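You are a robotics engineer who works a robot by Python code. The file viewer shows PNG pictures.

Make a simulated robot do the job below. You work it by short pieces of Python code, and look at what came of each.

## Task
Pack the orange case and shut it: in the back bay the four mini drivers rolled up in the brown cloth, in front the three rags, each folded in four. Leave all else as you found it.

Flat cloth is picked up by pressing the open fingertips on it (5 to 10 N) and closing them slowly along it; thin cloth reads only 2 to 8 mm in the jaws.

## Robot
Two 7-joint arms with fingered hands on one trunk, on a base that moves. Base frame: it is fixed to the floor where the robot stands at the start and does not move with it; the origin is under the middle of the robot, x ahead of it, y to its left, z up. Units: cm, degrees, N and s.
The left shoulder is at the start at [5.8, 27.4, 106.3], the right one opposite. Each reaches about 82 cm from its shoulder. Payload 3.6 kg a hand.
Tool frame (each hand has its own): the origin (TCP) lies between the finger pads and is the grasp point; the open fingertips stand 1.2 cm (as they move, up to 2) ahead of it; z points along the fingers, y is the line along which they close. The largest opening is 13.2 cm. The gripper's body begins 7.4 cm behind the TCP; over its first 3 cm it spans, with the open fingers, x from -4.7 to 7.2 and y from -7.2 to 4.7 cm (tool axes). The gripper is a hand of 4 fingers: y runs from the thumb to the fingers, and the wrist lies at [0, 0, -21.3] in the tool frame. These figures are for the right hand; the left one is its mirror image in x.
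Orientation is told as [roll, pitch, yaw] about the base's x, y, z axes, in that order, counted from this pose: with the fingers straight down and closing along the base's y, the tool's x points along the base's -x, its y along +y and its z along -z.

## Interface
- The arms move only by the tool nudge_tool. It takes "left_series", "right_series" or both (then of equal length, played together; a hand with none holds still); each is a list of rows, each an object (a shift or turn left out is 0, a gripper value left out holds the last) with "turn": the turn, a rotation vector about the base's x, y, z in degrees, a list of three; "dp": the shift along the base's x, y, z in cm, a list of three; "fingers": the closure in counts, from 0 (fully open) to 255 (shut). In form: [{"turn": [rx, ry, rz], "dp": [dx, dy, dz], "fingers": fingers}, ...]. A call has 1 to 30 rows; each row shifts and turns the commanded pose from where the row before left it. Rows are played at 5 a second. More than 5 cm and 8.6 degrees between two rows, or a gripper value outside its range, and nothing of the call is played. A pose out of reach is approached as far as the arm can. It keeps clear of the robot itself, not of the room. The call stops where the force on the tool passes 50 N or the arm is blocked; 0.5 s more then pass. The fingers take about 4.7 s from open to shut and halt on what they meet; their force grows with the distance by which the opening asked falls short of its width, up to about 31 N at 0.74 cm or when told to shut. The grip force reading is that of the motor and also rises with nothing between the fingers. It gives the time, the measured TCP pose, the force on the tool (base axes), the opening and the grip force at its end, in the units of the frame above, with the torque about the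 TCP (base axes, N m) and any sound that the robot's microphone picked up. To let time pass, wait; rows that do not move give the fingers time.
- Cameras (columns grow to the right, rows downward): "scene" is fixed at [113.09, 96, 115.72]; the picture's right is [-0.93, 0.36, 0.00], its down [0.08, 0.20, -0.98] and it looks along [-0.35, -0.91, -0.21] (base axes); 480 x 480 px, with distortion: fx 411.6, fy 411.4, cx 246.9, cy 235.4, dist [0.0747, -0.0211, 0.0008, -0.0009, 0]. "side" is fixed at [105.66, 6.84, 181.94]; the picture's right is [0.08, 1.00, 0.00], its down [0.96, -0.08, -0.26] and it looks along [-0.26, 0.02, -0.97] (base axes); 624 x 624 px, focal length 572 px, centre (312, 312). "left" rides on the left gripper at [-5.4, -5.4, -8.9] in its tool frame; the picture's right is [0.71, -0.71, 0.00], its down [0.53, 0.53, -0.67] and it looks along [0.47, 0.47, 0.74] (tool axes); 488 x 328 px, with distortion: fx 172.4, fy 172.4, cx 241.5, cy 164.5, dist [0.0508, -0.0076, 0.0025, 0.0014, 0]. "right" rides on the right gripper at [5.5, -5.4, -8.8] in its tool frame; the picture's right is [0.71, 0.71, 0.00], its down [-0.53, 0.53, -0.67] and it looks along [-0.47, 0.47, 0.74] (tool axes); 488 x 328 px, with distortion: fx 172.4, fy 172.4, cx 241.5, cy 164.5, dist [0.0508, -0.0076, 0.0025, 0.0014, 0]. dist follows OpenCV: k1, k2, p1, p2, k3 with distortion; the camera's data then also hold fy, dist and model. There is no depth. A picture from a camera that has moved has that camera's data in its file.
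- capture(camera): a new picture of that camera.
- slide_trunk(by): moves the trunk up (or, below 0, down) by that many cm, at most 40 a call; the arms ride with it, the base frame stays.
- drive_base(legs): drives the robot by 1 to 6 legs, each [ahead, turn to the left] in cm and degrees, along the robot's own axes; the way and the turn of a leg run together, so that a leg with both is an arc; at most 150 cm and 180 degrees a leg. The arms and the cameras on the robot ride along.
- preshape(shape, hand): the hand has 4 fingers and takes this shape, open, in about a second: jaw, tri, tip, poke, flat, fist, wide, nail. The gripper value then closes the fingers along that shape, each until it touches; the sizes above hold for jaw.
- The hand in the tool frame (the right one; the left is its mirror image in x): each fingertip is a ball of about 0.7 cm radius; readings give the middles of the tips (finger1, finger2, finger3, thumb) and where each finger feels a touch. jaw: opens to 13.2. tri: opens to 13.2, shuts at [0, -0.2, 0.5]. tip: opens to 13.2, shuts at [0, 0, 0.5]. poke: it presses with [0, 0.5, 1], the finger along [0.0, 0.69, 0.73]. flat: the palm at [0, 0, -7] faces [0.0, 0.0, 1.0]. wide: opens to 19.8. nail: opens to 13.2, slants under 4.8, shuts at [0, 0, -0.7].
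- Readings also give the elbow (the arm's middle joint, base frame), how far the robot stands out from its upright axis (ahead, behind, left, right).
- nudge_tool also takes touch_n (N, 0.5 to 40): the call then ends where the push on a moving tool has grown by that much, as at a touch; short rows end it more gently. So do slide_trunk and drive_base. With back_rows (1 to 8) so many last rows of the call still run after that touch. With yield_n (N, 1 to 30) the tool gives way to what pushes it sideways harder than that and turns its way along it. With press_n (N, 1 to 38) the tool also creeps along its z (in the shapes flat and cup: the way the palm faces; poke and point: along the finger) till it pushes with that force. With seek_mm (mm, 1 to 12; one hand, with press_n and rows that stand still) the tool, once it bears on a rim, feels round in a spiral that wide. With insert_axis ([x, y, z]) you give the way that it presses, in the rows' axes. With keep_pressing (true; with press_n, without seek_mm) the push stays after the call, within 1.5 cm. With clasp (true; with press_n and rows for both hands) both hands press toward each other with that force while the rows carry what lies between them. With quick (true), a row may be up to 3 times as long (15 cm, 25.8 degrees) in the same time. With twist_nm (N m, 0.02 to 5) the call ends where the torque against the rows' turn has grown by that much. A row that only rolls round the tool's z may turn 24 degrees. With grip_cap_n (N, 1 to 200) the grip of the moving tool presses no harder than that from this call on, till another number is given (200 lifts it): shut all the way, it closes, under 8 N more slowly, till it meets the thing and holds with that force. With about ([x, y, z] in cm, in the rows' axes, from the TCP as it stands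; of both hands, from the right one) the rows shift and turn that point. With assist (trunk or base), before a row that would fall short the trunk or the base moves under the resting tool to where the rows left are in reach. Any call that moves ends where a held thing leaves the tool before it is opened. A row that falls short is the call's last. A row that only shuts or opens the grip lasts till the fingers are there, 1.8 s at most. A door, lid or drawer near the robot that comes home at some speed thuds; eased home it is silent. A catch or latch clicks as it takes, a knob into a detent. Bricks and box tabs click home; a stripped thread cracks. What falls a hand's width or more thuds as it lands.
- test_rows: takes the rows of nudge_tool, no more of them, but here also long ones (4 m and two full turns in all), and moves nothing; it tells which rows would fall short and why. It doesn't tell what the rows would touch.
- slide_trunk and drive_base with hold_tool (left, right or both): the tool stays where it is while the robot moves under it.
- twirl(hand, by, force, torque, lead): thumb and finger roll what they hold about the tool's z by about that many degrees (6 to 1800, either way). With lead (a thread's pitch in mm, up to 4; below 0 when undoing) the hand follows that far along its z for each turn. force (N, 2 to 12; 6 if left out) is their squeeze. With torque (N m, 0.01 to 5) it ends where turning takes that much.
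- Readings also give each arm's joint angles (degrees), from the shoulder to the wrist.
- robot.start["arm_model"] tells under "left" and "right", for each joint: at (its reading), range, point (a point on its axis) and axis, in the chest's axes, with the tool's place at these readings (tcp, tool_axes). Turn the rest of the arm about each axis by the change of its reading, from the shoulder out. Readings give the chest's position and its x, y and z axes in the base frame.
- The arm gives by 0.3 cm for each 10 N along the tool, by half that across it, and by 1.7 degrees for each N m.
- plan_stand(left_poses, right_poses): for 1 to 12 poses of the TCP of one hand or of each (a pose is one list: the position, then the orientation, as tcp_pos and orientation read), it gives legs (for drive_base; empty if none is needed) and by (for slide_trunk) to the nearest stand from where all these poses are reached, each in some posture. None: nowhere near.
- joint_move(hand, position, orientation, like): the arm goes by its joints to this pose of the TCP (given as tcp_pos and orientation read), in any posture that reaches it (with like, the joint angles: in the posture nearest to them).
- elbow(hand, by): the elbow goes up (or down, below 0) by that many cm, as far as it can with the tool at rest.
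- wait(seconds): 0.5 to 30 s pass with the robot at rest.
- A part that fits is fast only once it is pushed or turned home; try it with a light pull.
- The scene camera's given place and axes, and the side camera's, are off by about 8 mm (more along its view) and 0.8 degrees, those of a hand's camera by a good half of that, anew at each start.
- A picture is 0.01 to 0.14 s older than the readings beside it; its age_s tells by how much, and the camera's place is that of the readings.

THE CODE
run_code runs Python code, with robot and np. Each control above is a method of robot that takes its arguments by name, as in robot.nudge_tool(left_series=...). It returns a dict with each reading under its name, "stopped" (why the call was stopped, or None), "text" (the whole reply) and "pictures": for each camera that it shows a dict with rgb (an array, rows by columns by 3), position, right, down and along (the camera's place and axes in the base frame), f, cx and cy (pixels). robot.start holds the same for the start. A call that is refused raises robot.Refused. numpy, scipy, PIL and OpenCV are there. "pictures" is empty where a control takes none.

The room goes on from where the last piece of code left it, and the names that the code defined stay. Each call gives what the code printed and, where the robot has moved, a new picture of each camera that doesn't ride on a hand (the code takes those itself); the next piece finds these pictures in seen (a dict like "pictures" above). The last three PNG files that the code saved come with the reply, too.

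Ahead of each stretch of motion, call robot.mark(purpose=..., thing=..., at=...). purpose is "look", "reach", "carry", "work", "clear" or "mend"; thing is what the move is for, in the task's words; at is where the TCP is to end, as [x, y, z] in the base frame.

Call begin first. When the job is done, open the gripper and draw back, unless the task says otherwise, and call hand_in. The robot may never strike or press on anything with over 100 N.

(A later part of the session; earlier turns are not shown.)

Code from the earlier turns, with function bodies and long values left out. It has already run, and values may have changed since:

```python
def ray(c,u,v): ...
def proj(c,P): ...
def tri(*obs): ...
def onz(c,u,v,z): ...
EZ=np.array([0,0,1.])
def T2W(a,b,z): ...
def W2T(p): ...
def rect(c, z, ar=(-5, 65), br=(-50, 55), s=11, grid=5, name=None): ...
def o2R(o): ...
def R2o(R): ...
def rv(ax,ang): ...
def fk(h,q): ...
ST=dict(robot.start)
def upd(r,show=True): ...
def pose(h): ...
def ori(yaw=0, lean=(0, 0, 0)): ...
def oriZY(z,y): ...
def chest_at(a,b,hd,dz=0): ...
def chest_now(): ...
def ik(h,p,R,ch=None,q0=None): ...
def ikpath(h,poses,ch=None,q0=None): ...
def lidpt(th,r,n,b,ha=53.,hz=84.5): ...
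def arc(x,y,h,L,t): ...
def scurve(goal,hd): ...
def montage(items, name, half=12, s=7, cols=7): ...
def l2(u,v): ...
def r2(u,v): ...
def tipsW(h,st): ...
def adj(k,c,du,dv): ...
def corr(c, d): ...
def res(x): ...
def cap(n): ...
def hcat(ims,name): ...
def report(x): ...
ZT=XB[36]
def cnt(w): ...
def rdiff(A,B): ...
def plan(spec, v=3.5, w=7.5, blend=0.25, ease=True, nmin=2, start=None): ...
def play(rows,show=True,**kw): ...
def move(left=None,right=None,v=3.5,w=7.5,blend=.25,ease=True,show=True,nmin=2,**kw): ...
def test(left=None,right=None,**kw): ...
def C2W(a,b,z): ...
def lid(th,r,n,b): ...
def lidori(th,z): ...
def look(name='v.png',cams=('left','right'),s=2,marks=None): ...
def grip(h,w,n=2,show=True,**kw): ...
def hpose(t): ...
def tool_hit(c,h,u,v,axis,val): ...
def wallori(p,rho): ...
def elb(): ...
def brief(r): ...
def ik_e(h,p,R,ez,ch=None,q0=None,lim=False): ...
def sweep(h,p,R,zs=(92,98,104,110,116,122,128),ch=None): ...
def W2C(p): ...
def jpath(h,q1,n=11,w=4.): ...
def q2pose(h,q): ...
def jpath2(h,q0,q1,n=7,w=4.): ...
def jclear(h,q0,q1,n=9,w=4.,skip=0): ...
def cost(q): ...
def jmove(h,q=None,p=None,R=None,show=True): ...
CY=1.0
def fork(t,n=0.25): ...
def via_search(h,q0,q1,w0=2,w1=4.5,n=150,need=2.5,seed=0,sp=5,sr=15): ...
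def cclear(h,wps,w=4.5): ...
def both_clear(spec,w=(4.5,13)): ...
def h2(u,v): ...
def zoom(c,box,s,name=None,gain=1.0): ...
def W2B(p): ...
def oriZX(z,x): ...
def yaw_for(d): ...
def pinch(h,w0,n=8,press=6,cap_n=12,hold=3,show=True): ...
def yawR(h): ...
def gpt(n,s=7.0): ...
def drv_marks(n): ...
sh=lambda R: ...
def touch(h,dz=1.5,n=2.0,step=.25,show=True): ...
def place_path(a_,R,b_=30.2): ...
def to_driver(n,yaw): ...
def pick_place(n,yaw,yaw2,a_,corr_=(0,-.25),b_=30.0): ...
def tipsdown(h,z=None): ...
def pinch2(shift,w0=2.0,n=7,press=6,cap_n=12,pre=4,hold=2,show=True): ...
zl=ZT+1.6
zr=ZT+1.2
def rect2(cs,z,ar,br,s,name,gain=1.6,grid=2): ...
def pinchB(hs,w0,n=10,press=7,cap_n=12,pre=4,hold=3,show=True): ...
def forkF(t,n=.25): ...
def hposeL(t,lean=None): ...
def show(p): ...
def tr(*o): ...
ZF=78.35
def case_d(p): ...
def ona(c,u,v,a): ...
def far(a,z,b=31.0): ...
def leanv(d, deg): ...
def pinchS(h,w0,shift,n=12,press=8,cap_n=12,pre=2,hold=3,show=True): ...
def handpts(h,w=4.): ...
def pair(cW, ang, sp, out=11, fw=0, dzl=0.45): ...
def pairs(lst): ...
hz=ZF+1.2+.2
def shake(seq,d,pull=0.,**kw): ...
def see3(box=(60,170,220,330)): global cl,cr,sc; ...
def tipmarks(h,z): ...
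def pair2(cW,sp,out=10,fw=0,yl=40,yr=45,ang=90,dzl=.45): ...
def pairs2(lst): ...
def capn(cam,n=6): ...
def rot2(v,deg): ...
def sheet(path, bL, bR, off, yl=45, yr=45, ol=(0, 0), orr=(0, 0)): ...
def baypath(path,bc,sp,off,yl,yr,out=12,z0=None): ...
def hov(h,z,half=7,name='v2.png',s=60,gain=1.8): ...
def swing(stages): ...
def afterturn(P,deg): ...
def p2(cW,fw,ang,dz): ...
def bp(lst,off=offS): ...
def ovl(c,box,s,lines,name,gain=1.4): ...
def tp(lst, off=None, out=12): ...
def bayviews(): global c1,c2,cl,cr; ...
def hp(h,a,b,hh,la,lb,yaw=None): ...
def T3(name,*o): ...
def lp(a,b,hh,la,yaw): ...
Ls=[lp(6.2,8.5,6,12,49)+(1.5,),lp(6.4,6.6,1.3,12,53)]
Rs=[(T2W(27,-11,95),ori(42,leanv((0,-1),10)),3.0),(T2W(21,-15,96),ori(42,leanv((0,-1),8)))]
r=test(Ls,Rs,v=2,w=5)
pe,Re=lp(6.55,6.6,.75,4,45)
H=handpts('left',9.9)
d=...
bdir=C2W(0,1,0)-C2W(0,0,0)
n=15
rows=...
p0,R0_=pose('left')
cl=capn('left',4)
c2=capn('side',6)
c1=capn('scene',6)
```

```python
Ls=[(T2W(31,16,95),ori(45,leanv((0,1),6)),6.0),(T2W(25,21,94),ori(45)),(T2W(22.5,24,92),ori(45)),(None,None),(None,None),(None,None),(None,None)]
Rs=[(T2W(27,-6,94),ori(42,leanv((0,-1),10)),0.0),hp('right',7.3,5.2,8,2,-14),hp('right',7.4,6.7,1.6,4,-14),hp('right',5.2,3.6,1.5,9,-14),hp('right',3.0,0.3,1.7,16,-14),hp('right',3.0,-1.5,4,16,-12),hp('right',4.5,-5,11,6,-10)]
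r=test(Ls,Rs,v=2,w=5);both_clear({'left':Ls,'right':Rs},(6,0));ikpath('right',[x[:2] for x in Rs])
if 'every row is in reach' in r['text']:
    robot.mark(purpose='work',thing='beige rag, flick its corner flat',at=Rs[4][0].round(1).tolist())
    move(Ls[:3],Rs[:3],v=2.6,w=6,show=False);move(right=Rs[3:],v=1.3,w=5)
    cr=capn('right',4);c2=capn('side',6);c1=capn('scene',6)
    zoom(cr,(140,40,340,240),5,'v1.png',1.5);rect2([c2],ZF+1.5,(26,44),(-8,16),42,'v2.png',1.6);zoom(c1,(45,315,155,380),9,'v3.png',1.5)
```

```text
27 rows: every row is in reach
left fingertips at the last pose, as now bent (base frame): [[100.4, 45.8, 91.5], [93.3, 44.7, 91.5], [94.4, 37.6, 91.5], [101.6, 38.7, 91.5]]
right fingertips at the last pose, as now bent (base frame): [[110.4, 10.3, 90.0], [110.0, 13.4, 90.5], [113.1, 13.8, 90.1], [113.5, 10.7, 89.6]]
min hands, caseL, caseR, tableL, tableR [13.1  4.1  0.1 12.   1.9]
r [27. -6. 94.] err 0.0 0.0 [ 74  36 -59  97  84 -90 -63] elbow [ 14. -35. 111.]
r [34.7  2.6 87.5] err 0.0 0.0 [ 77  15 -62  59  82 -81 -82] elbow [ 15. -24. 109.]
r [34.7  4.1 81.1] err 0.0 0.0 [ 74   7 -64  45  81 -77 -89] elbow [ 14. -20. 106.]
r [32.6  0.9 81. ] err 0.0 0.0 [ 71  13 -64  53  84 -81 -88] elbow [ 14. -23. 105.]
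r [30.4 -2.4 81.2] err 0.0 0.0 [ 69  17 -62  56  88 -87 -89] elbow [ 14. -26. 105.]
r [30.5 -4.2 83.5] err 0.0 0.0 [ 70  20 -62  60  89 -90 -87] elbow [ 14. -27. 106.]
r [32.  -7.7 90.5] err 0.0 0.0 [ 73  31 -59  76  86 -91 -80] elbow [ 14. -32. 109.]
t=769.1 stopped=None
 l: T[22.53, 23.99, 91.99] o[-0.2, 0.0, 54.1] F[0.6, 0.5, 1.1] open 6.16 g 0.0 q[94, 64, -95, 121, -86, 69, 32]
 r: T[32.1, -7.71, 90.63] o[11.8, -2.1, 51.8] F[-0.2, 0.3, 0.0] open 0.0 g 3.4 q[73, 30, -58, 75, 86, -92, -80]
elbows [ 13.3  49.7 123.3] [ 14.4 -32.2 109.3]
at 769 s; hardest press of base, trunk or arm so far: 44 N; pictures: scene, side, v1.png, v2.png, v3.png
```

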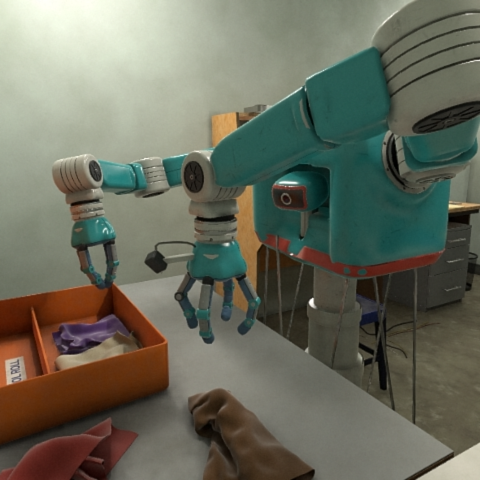

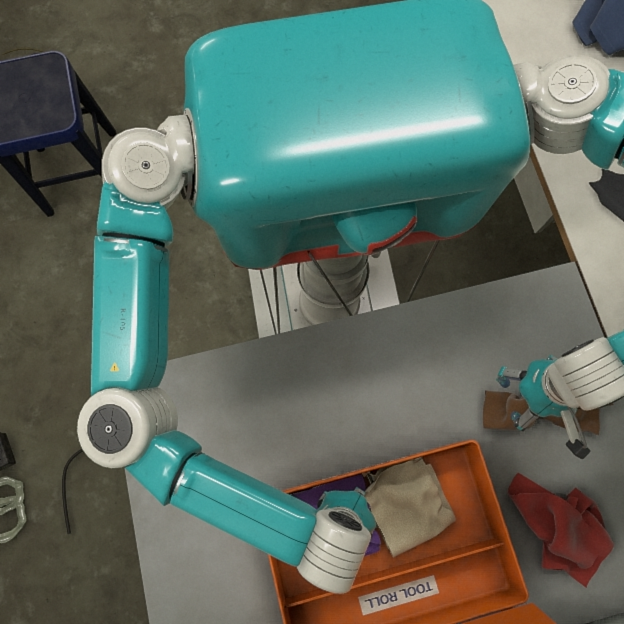

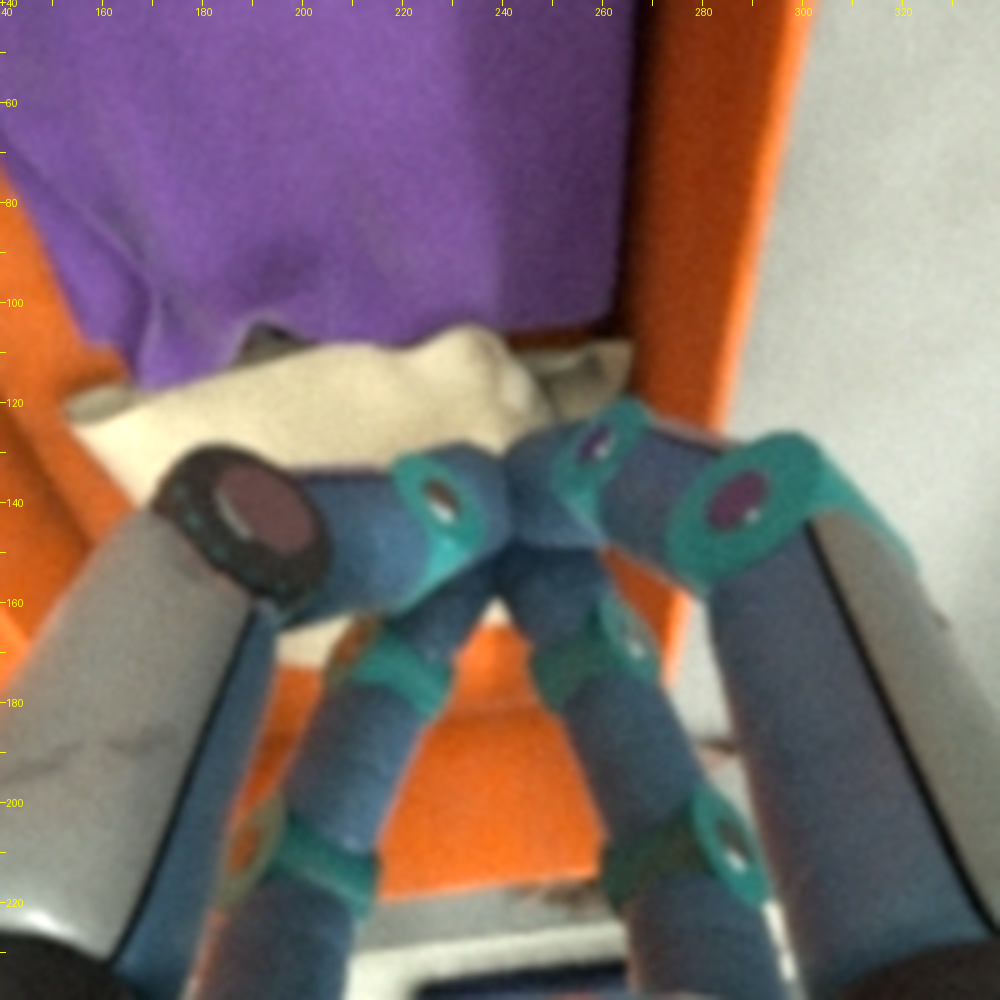

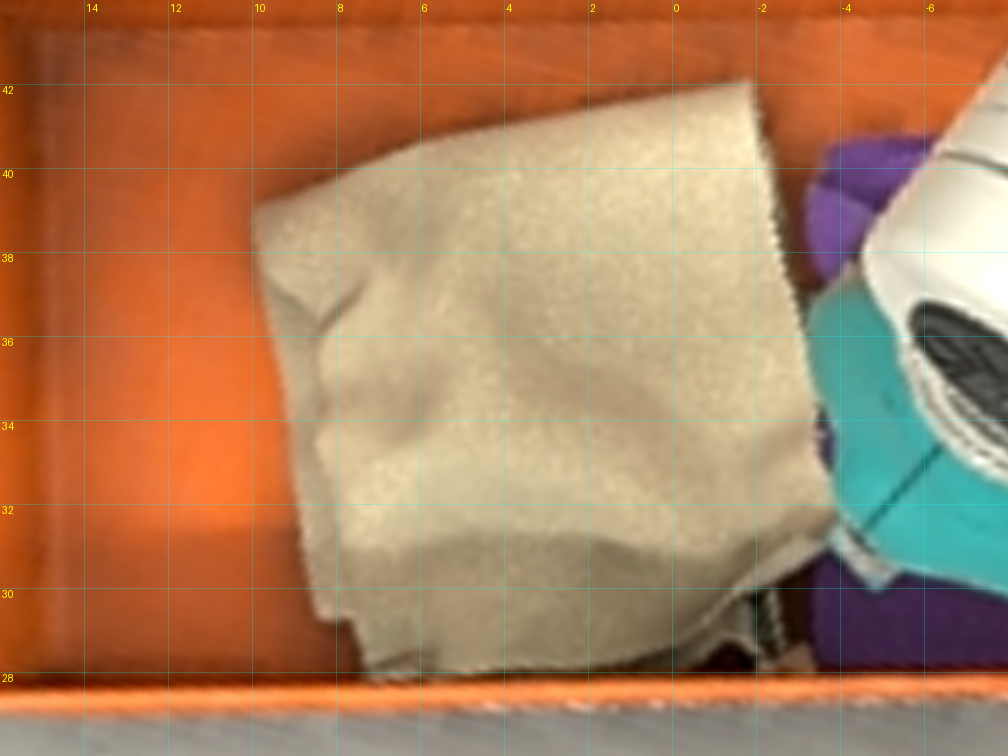

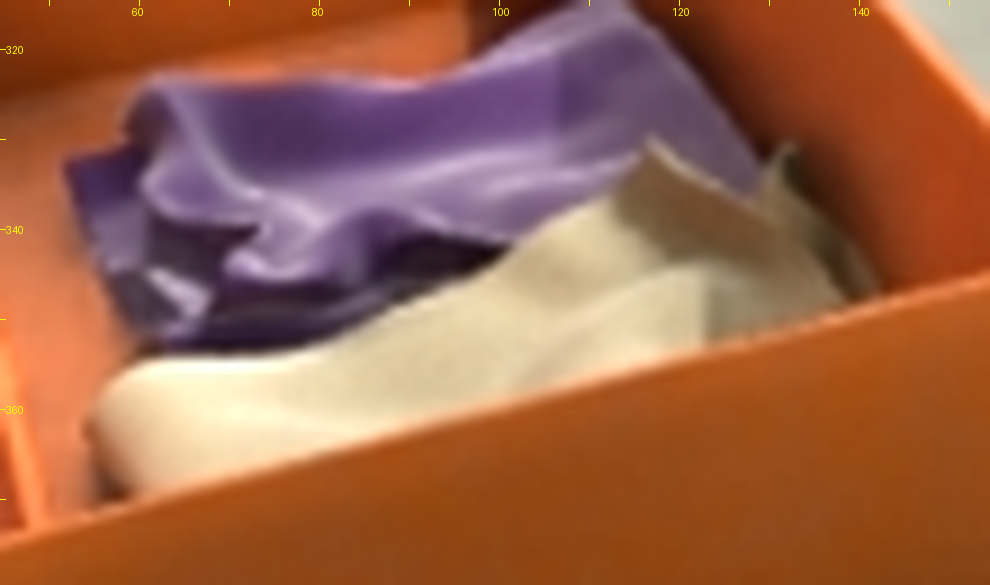

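```python
cl=capn('left',5);c1=capn('scene',6);c2=capn('side',6)
zoom(cl,(0,0,488,250),2.2,'v1.png',2.0);zoom(c1,(170,380,330,480),6.5,'v2.png',1.8);rect2([cl],ZT+1.6,(12,36),(16,46),34,'v3.png',2.0)
```

```text
at 769 s; hardest press of base, trunk or arm so far: 44 N; pictures: v1.png, v2.png, v3.png
```

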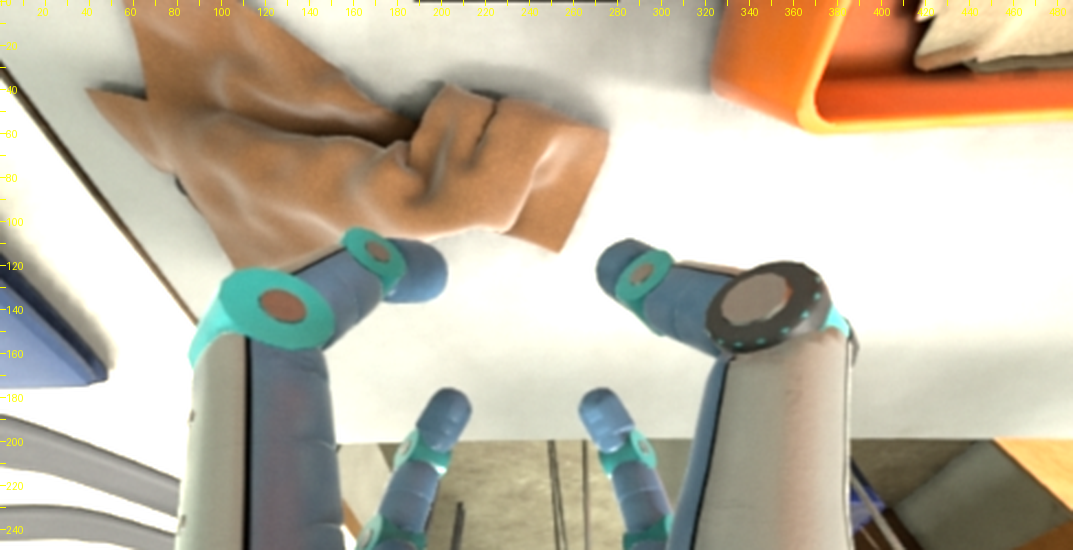

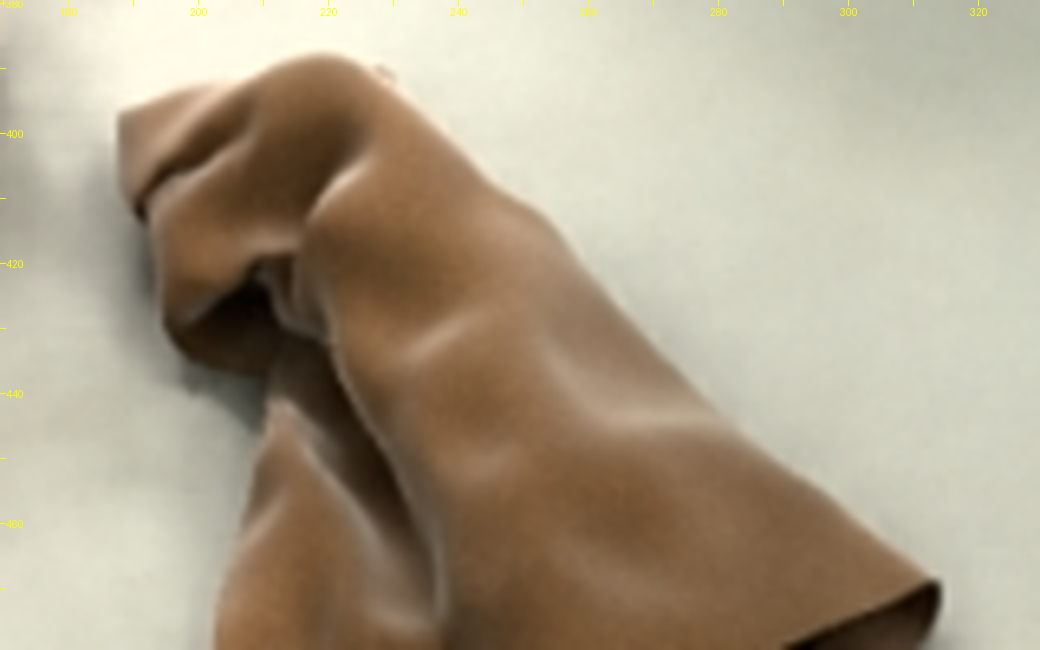

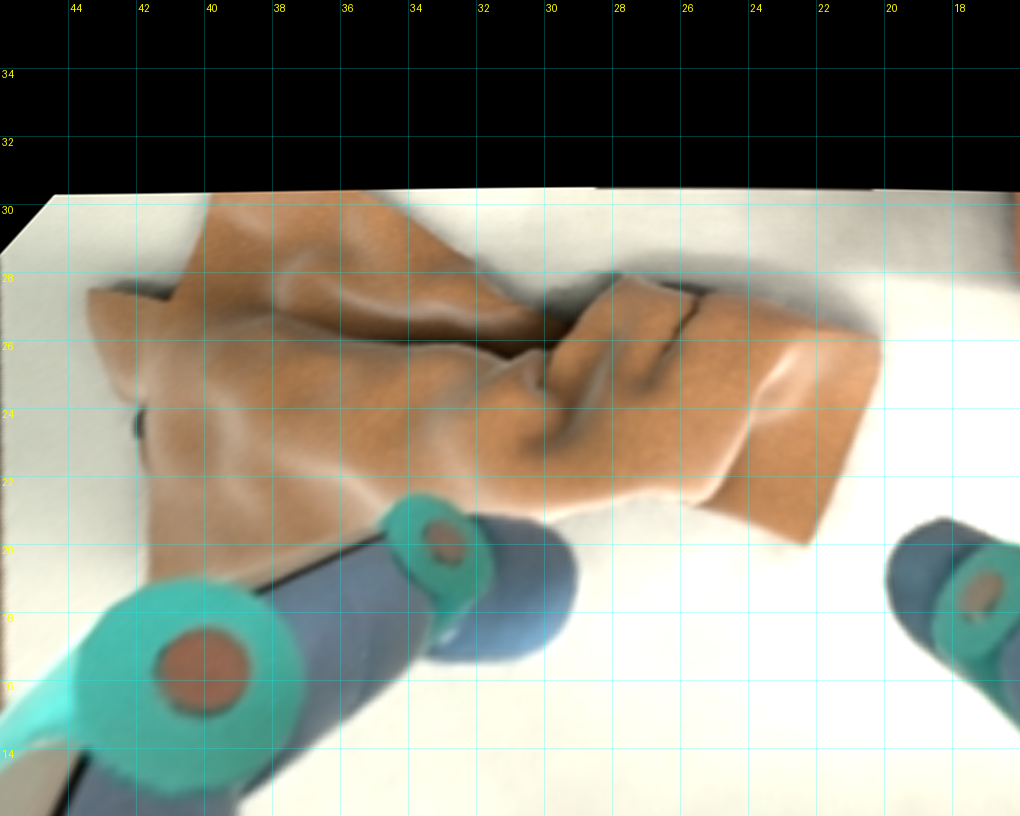

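```python
Ls=[(T2W(23.4,24.6,zl+5),ori(32),3.0),(T2W(23.5,24.6,zl+2.2),ori(27))]
Rs=[(T2W(24,-14,95),ori(42,leanv((0,-1),8)),6.0),(T2W(14,-18,93),ori(45,leanv((0,-1),5)))]
D=[(T2W(17.5,17,zl+.4),ori(20)),(T2W(13,9,zl+.4),ori(26)),(T2W(11.3,1.5,zl+.4),ori(36))]
r=test(Ls,Rs,v=3,w=7);both_clear({'left':Ls,'right':Rs},(3,6));test(Ls+D);ikpath('left',D)
if 'every row is in reach' in r['text']:
    robot.mark(purpose='reach',thing='tool roll, right end',at=T2W(23.5,24.6,zl+.5).round(1).tolist())
    move(Ls,Rs,v=3,w=7,show=False)
    cl=hov('left',ZT+1.3,8,'v1.png',55,1.8)
    touch('left',2.4,2.5,.3);print(pose('left')[0][2]-zl)
    cl=hov('left',ZT+1.0,8,'v2.png',55,1.8)
```

```text
10 rows: every row is in reach
left fingertips at the last pose, as now bent (base frame): [[101.3, 44.7, 81.1], [96.2, 45.4, 81.1], [95.3, 40.3, 81.1], [100.5, 39.5, 81.1]]
right fingertips at the last pose, as now bent (base frame): [[95.2, -1.7, 92.3], [95.2, -0.7, 92.2], [96.1, -0.4, 92.4], [96.1, -1.4, 92.4]]
min hands, caseL, caseR, tableL, tableR [25.   4.8  3.3  2.6 11.1]
13 rows: every row is in reach
left fingertips at the last pose, as now bent (base frame): [[92.5, 20.3, 79.4], [87.4, 20.3, 79.4], [87.3, 15.1, 79.3], [92.5, 15.1, 79.3]]
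l [17.5 17.  79.9] err 0.0 0.0 [  83   45 -102  118 -106   63   28] elbow [ 18.  42. 115.]
l [13.   9.  79.9] err 0.0 0.0 [  83   30  -99  116 -107   68   47] elbow [ 20.  35. 113.]
l [11.3  1.5 79.9] err 0.0 0.0 [  84   16  -95  106 -104   71   59] elbow [ 19.  28. 111.]
t=773.6 stopped=stopped in row 8 (left hand): the force on the tool changed by as much as was asked; the commanded pose now lies on the row's line, as far along as the tool got
 l: T[23.44, 24.61, 80.04] o[0.4, 0.0, 36.2] F[0.6, 0.6, 1.9] open 2.99 g 0.2 q[81, 56, -101, 112, -100, 61, 15]
 r: T[13.94, -18.01, 92.99] o[3.4, -3.5, 53.6] F[-0.1, 0.7, 0.0] open 6.03 g 0.1 q[61, 61, -54, 133, 86, -92, -56]
  stopped in row 8 (left hand): the force on the tool changed by as much as was asked; the commanded pose now lies on the row's line, as far along as the tool got
elbows [ 15.4  48.1 116.2] [  5.2 -47.2 111. ]
0.5781384400433893
at 774 s; hardest press of base, trunk or arm so far: 44 N; pictures: scene, side, v1.png, v2.png
```

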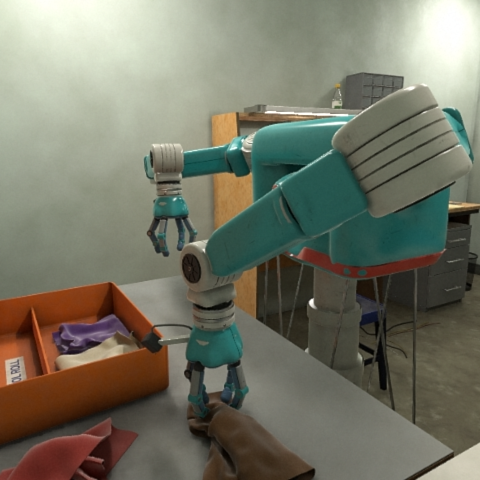

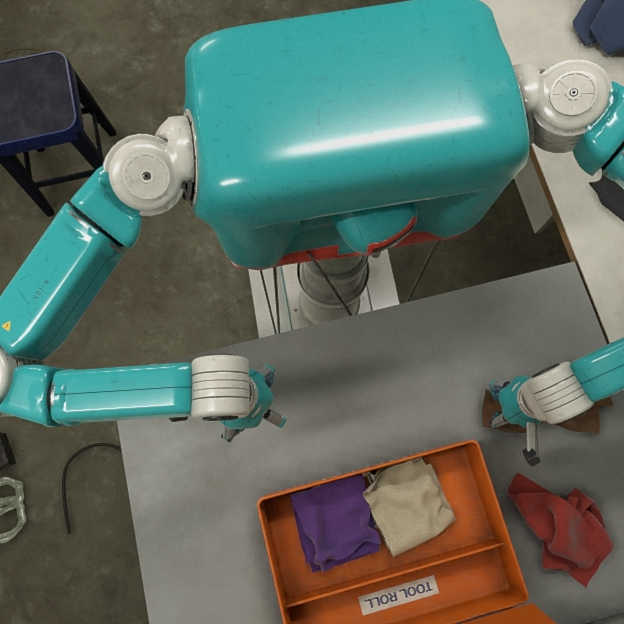

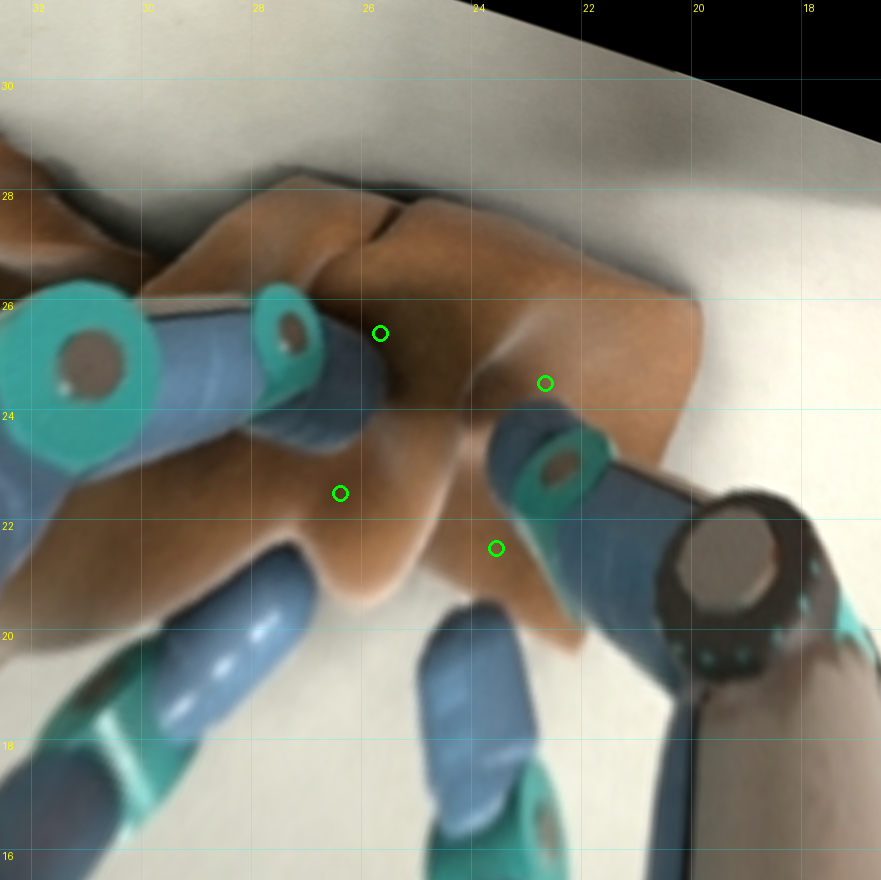

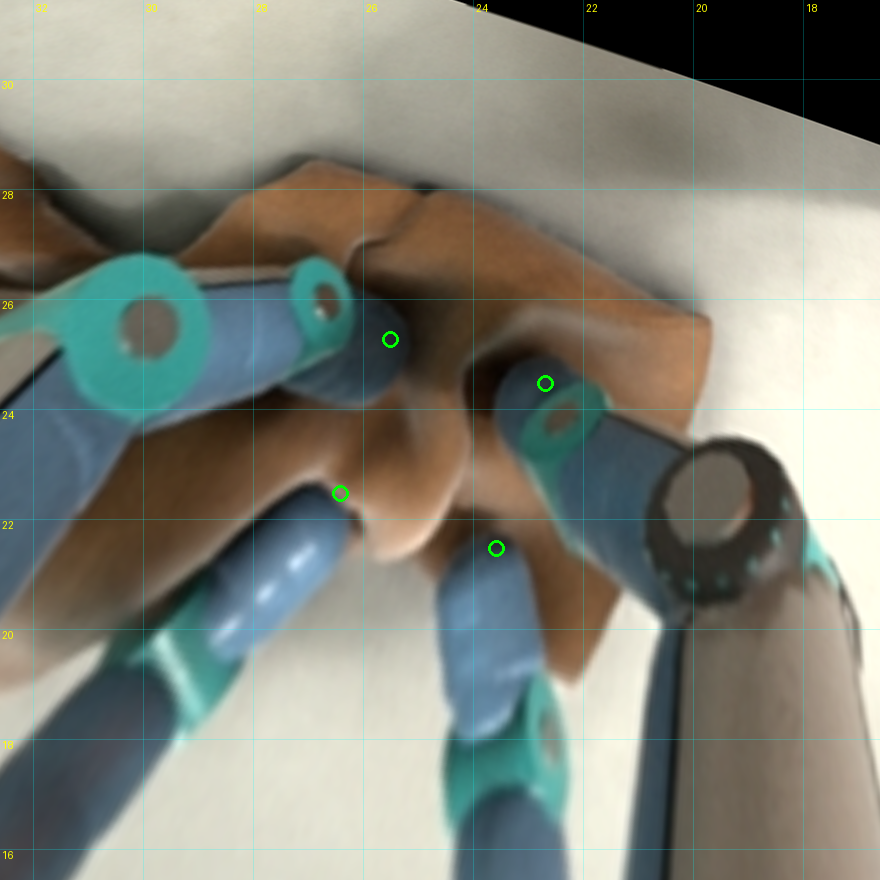

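```python
z0=pose('left')[0][2]
D=[(T2W(17.5,17,z0),ori(20)),(T2W(13,9,z0),ori(26)),(T2W(11.3,1.5,z0),ori(36))]
rows=plan({'left':D},v=1.45,w=5)['left_series'];print(len(rows))
for r_ in rows:r_['dp'][2]=0.0
robot.mark(purpose='carry',thing='tool roll, slide to the middle',at=D[-1][0].round(1).tolist())
upd(robot.nudge_tool(left_series=[{'dp':[0,0,0]}]*4+rows,press_n=6))
c2=capn('side',5);c1=capn('scene',5);cl=capn('left',4)
rect2([c2],ZT+1.2,(2,30),(-6,34),26,'v1.png',1.8);zoom(c1,(170,300,330,420),6.5,'v2.png',1.8);rect2([cl],ZT+1.4,(2,22),(-6,30),28,'v3.png',2.0)
```

```text
21
t=779.1 stopped=None
 l: T[11.33, 1.52, 79.74] o[-0.4, -0.2, 44.9] F[0.4, 2.4, 7.0] open 2.99 g 0.1 q[81, 16, -92, 107, -106, 74, 58]
 r: T[13.92, -18.0, 93.01] o[3.4, -3.6, 53.6] F[0.0, 0.6, 0.0] open 6.03 g 0.1 q[61, 61, -54, 133, 86, -92, -56]
elbows [ 19.1  28.1 109.7] [  5.2 -47.2 111. ]
at 779 s; hardest press of base, trunk or arm so far: 44 N; pictures: scene, side, v1.png, v2.png, v3.png
```

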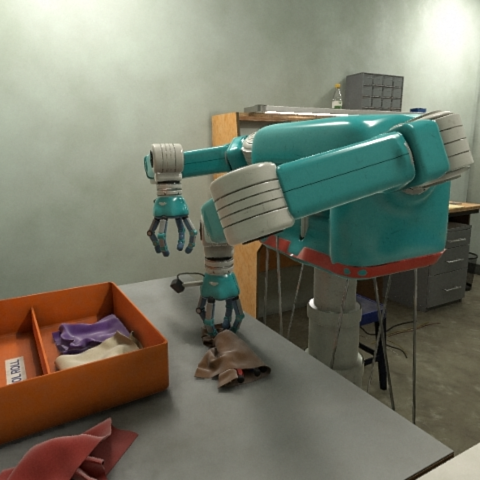

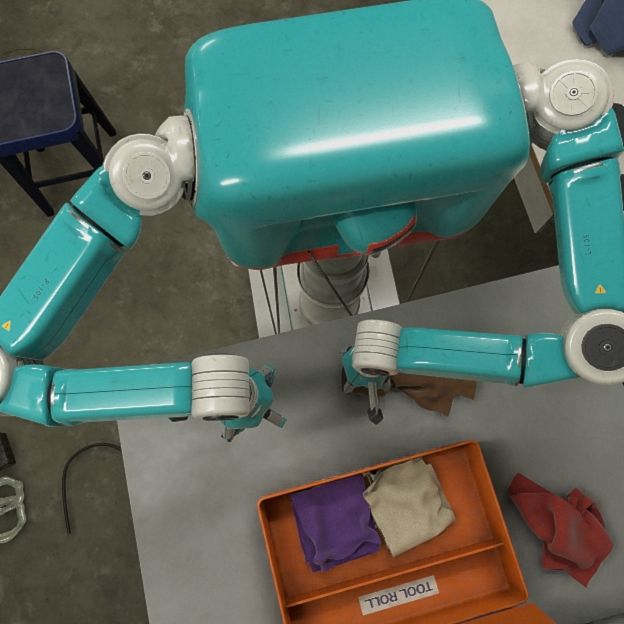

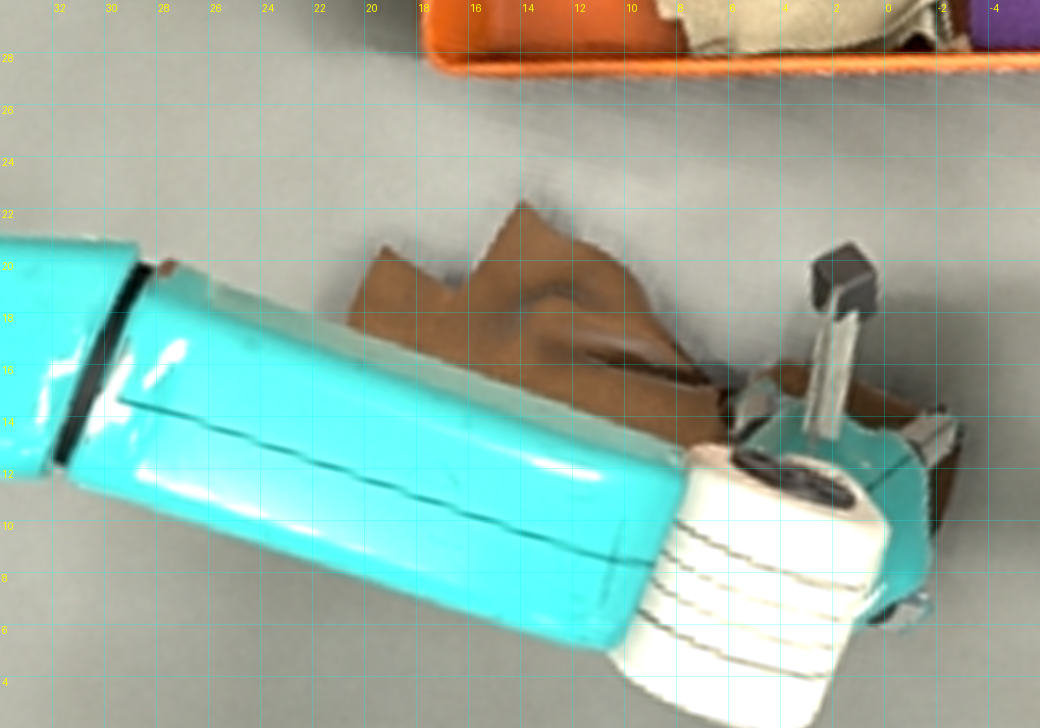

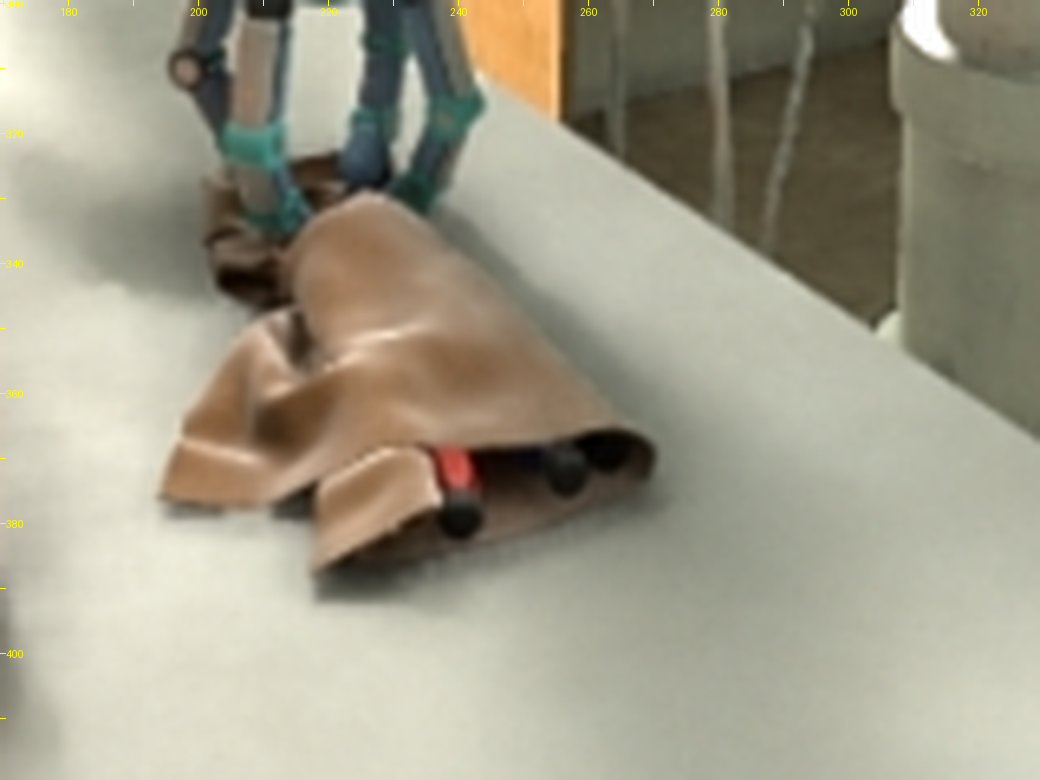

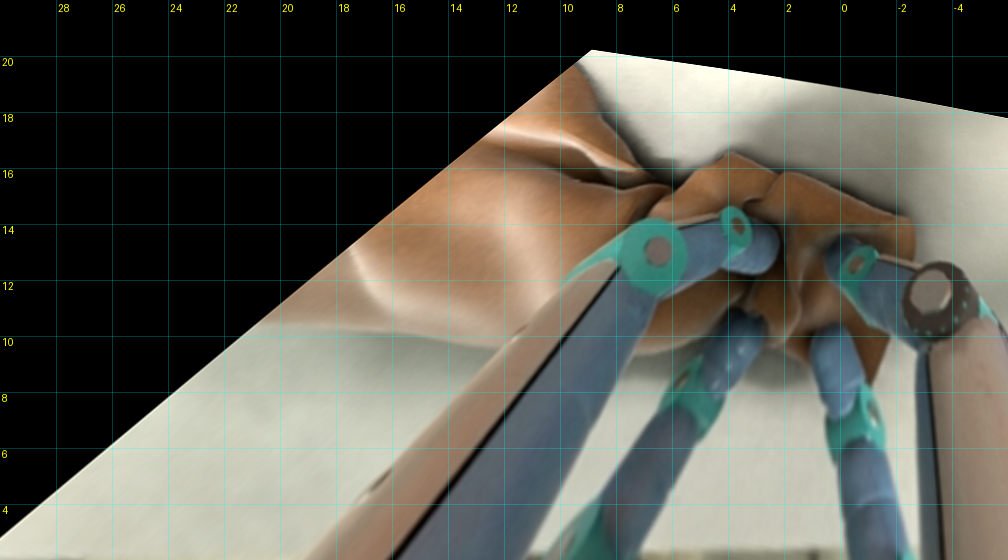

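```python
Ls=[(T2W(11.5,2,zl+4),ori(38)),(T2W(14,14,zl+9),ori(80,leanv((0,1),10)),2.6),(T2W(17,24,zl+8),ori(122,leanv((0,1),15)))]
r=test(Ls,v=3.2,w=8);both_clear({'left':Ls},(3,6))
if 'every row is in reach' in r['text']:
    robot.mark(purpose='reach',thing='brown cloth, left corner of its tail',at=T2W(21,13.8,zl).round(1).tolist())
    move(Ls,v=3.2,w=8)
    c2=capn('side',8);c1=capn('scene',8);cl=capn('left',5)
    rect2([c2],ZT+1.2,(4,28),(-6,26),32,'v1.png',2.0);zoom(c1,(180,310,290,400),9,'v2.png',1.9);zoom(cl,(80,20,400,260),3.3,'v3.png',2.2)
```

```text
14 rows: every row is in reach
left fingertips at the last pose, as now bent (base frame): [[90.6, 42.3, 86.3], [90.3, 39.3, 87.1], [93.4, 39.1, 87.2], [93.7, 42.1, 86.4]]
min hands, caseL, caseR, tableL, tableR [10.5  6.7 11.9  1.5 13.7]
t=782.3 stopped=None
 l: T[16.95, 23.99, 87.26] o[8.5, 12.8, 132.2] F[0.5, 0.5, 1.2] open 2.58 g 0.1 q[65, 74, -76, 132, -98, 62, 108]
 r: T[13.93, -18.01, 93.0] o[3.4, -3.5, 53.6] F[0.0, 0.4, 0.0] open 6.03 g 0.0 q[61, 61, -54, 133, 86, -92, -56]
elbows [  8.2  56.3 115.1] [  5.2 -47.2 111. ]
at 782 s; hardest press of base, trunk or arm so far: 44 N; pictures: scene, side, v1.png, v2.png, v3.png
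```

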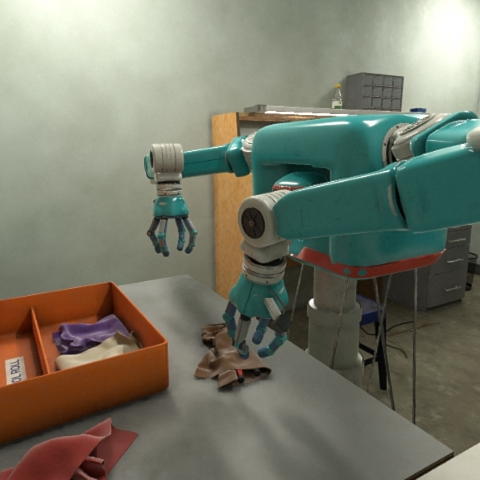

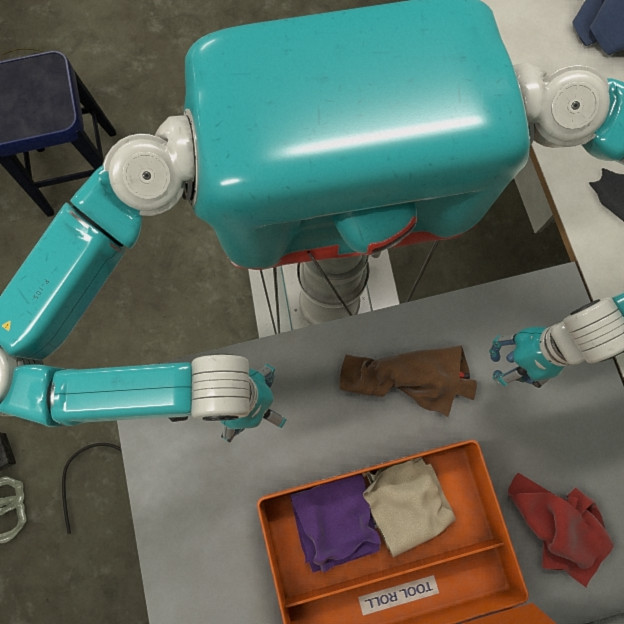

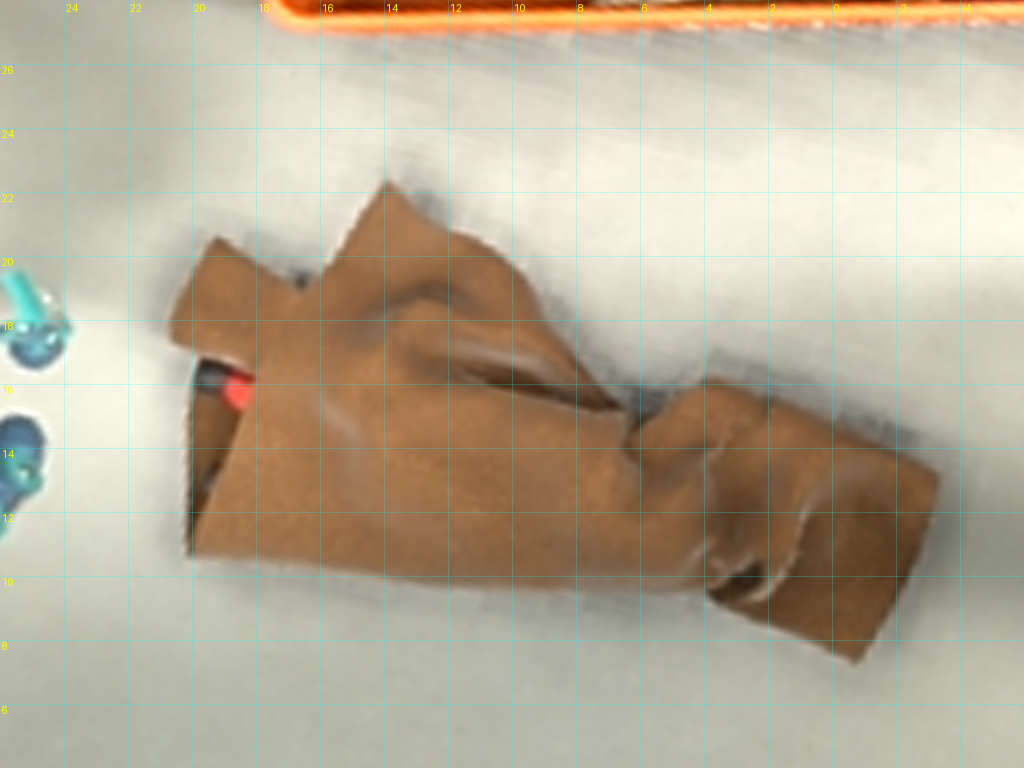

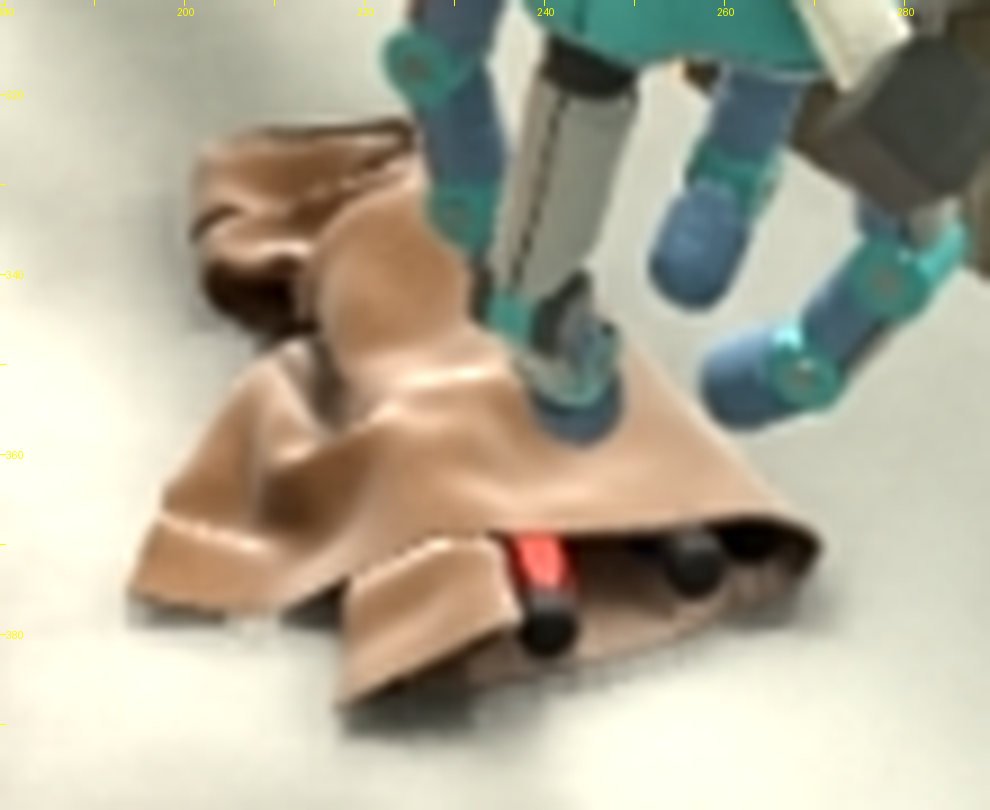

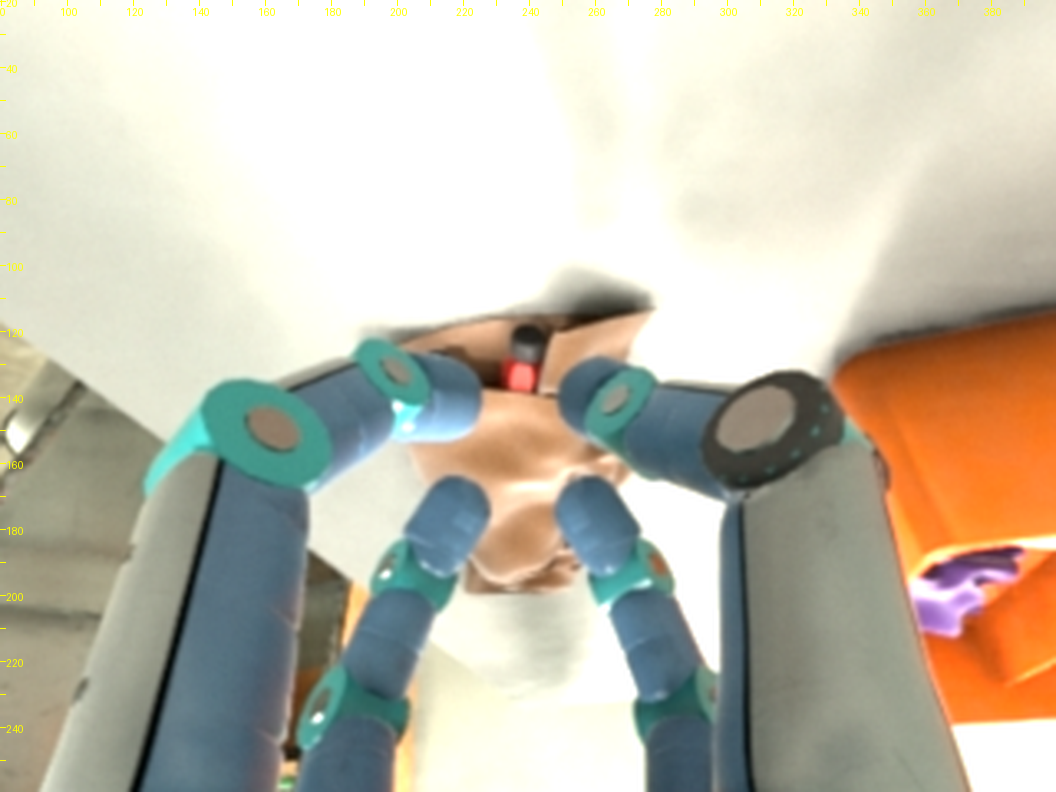

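```python
Ls=[(T2W(20,17,zl+6),ori(102,leanv((0,1),5)),2.3),(T2W(20.6,13.8,zl+2.6),ori(97))]
Rs=[(T2W(10,-7,zr+8),ori(30,leanv((0,-1),5)),2.3),(T2W(8.7,-0.6,zr+3.0),ori(21))]
r=test(Ls,Rs,v=3,w=7);both_clear({'left':Ls,'right':Rs},(2.4,2.4))
if 'every row is in reach' in r['text']:
    robot.mark(purpose='reach',thing='brown cloth, both tail corners',at=T2W(20.6,13.8,zl).round(1).tolist())
    move(Ls,Rs,v=3,w=7)
    cl=hov('left',ZT+.8,6,'v1.png',70,2.0);cr=hov('right',ZT+.3,6,'v2.png',70,1.9);zoom(cr,(140,40,340,240),5,'v3.png',1.9)
```

```text
10 rows: every row is in reach
left fingertips at the last pose, as now bent (base frame): [[96.7, 33.3, 81.5], [95.3, 30.8, 81.5], [97.7, 29.6, 81.5], [99.1, 31.9, 81.5]]
right fingertips at the last pose, as now bent (base frame): [[84.5, 13.4, 81.5], [85.9, 18.5, 81.4], [90.9, 17.1, 81.4], [89.6, 12.1, 81.5]]
min hands, caseL, caseR, tableL, tableR [ 7.7  1.7 13.1  3.   3. ]
t=784.8 stopped=None
 l: T[20.62, 13.81, 82.03] o[-0.3, 0.2, 106.2] F[0.4, 0.7, 1.1] open 2.32 g 0.0 q[75, 41, -85, 112, -104, 76, 98]
 r: T[8.65, -0.58, 82.05] o[0.0, -0.2, 30.3] F[0.1, 0.4, -0.2] open 2.32 g 0.0 q[61, 21, -75, 120, 62, -98, -9]
elbows [ 17.8  41.7 111. ] [ 11.9 -29.3 100.7]
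at 785 s; hardest press of base, trunk or arm so far: 44 N; pictures: scene, side, v1.png, v2.png, v3.png
```

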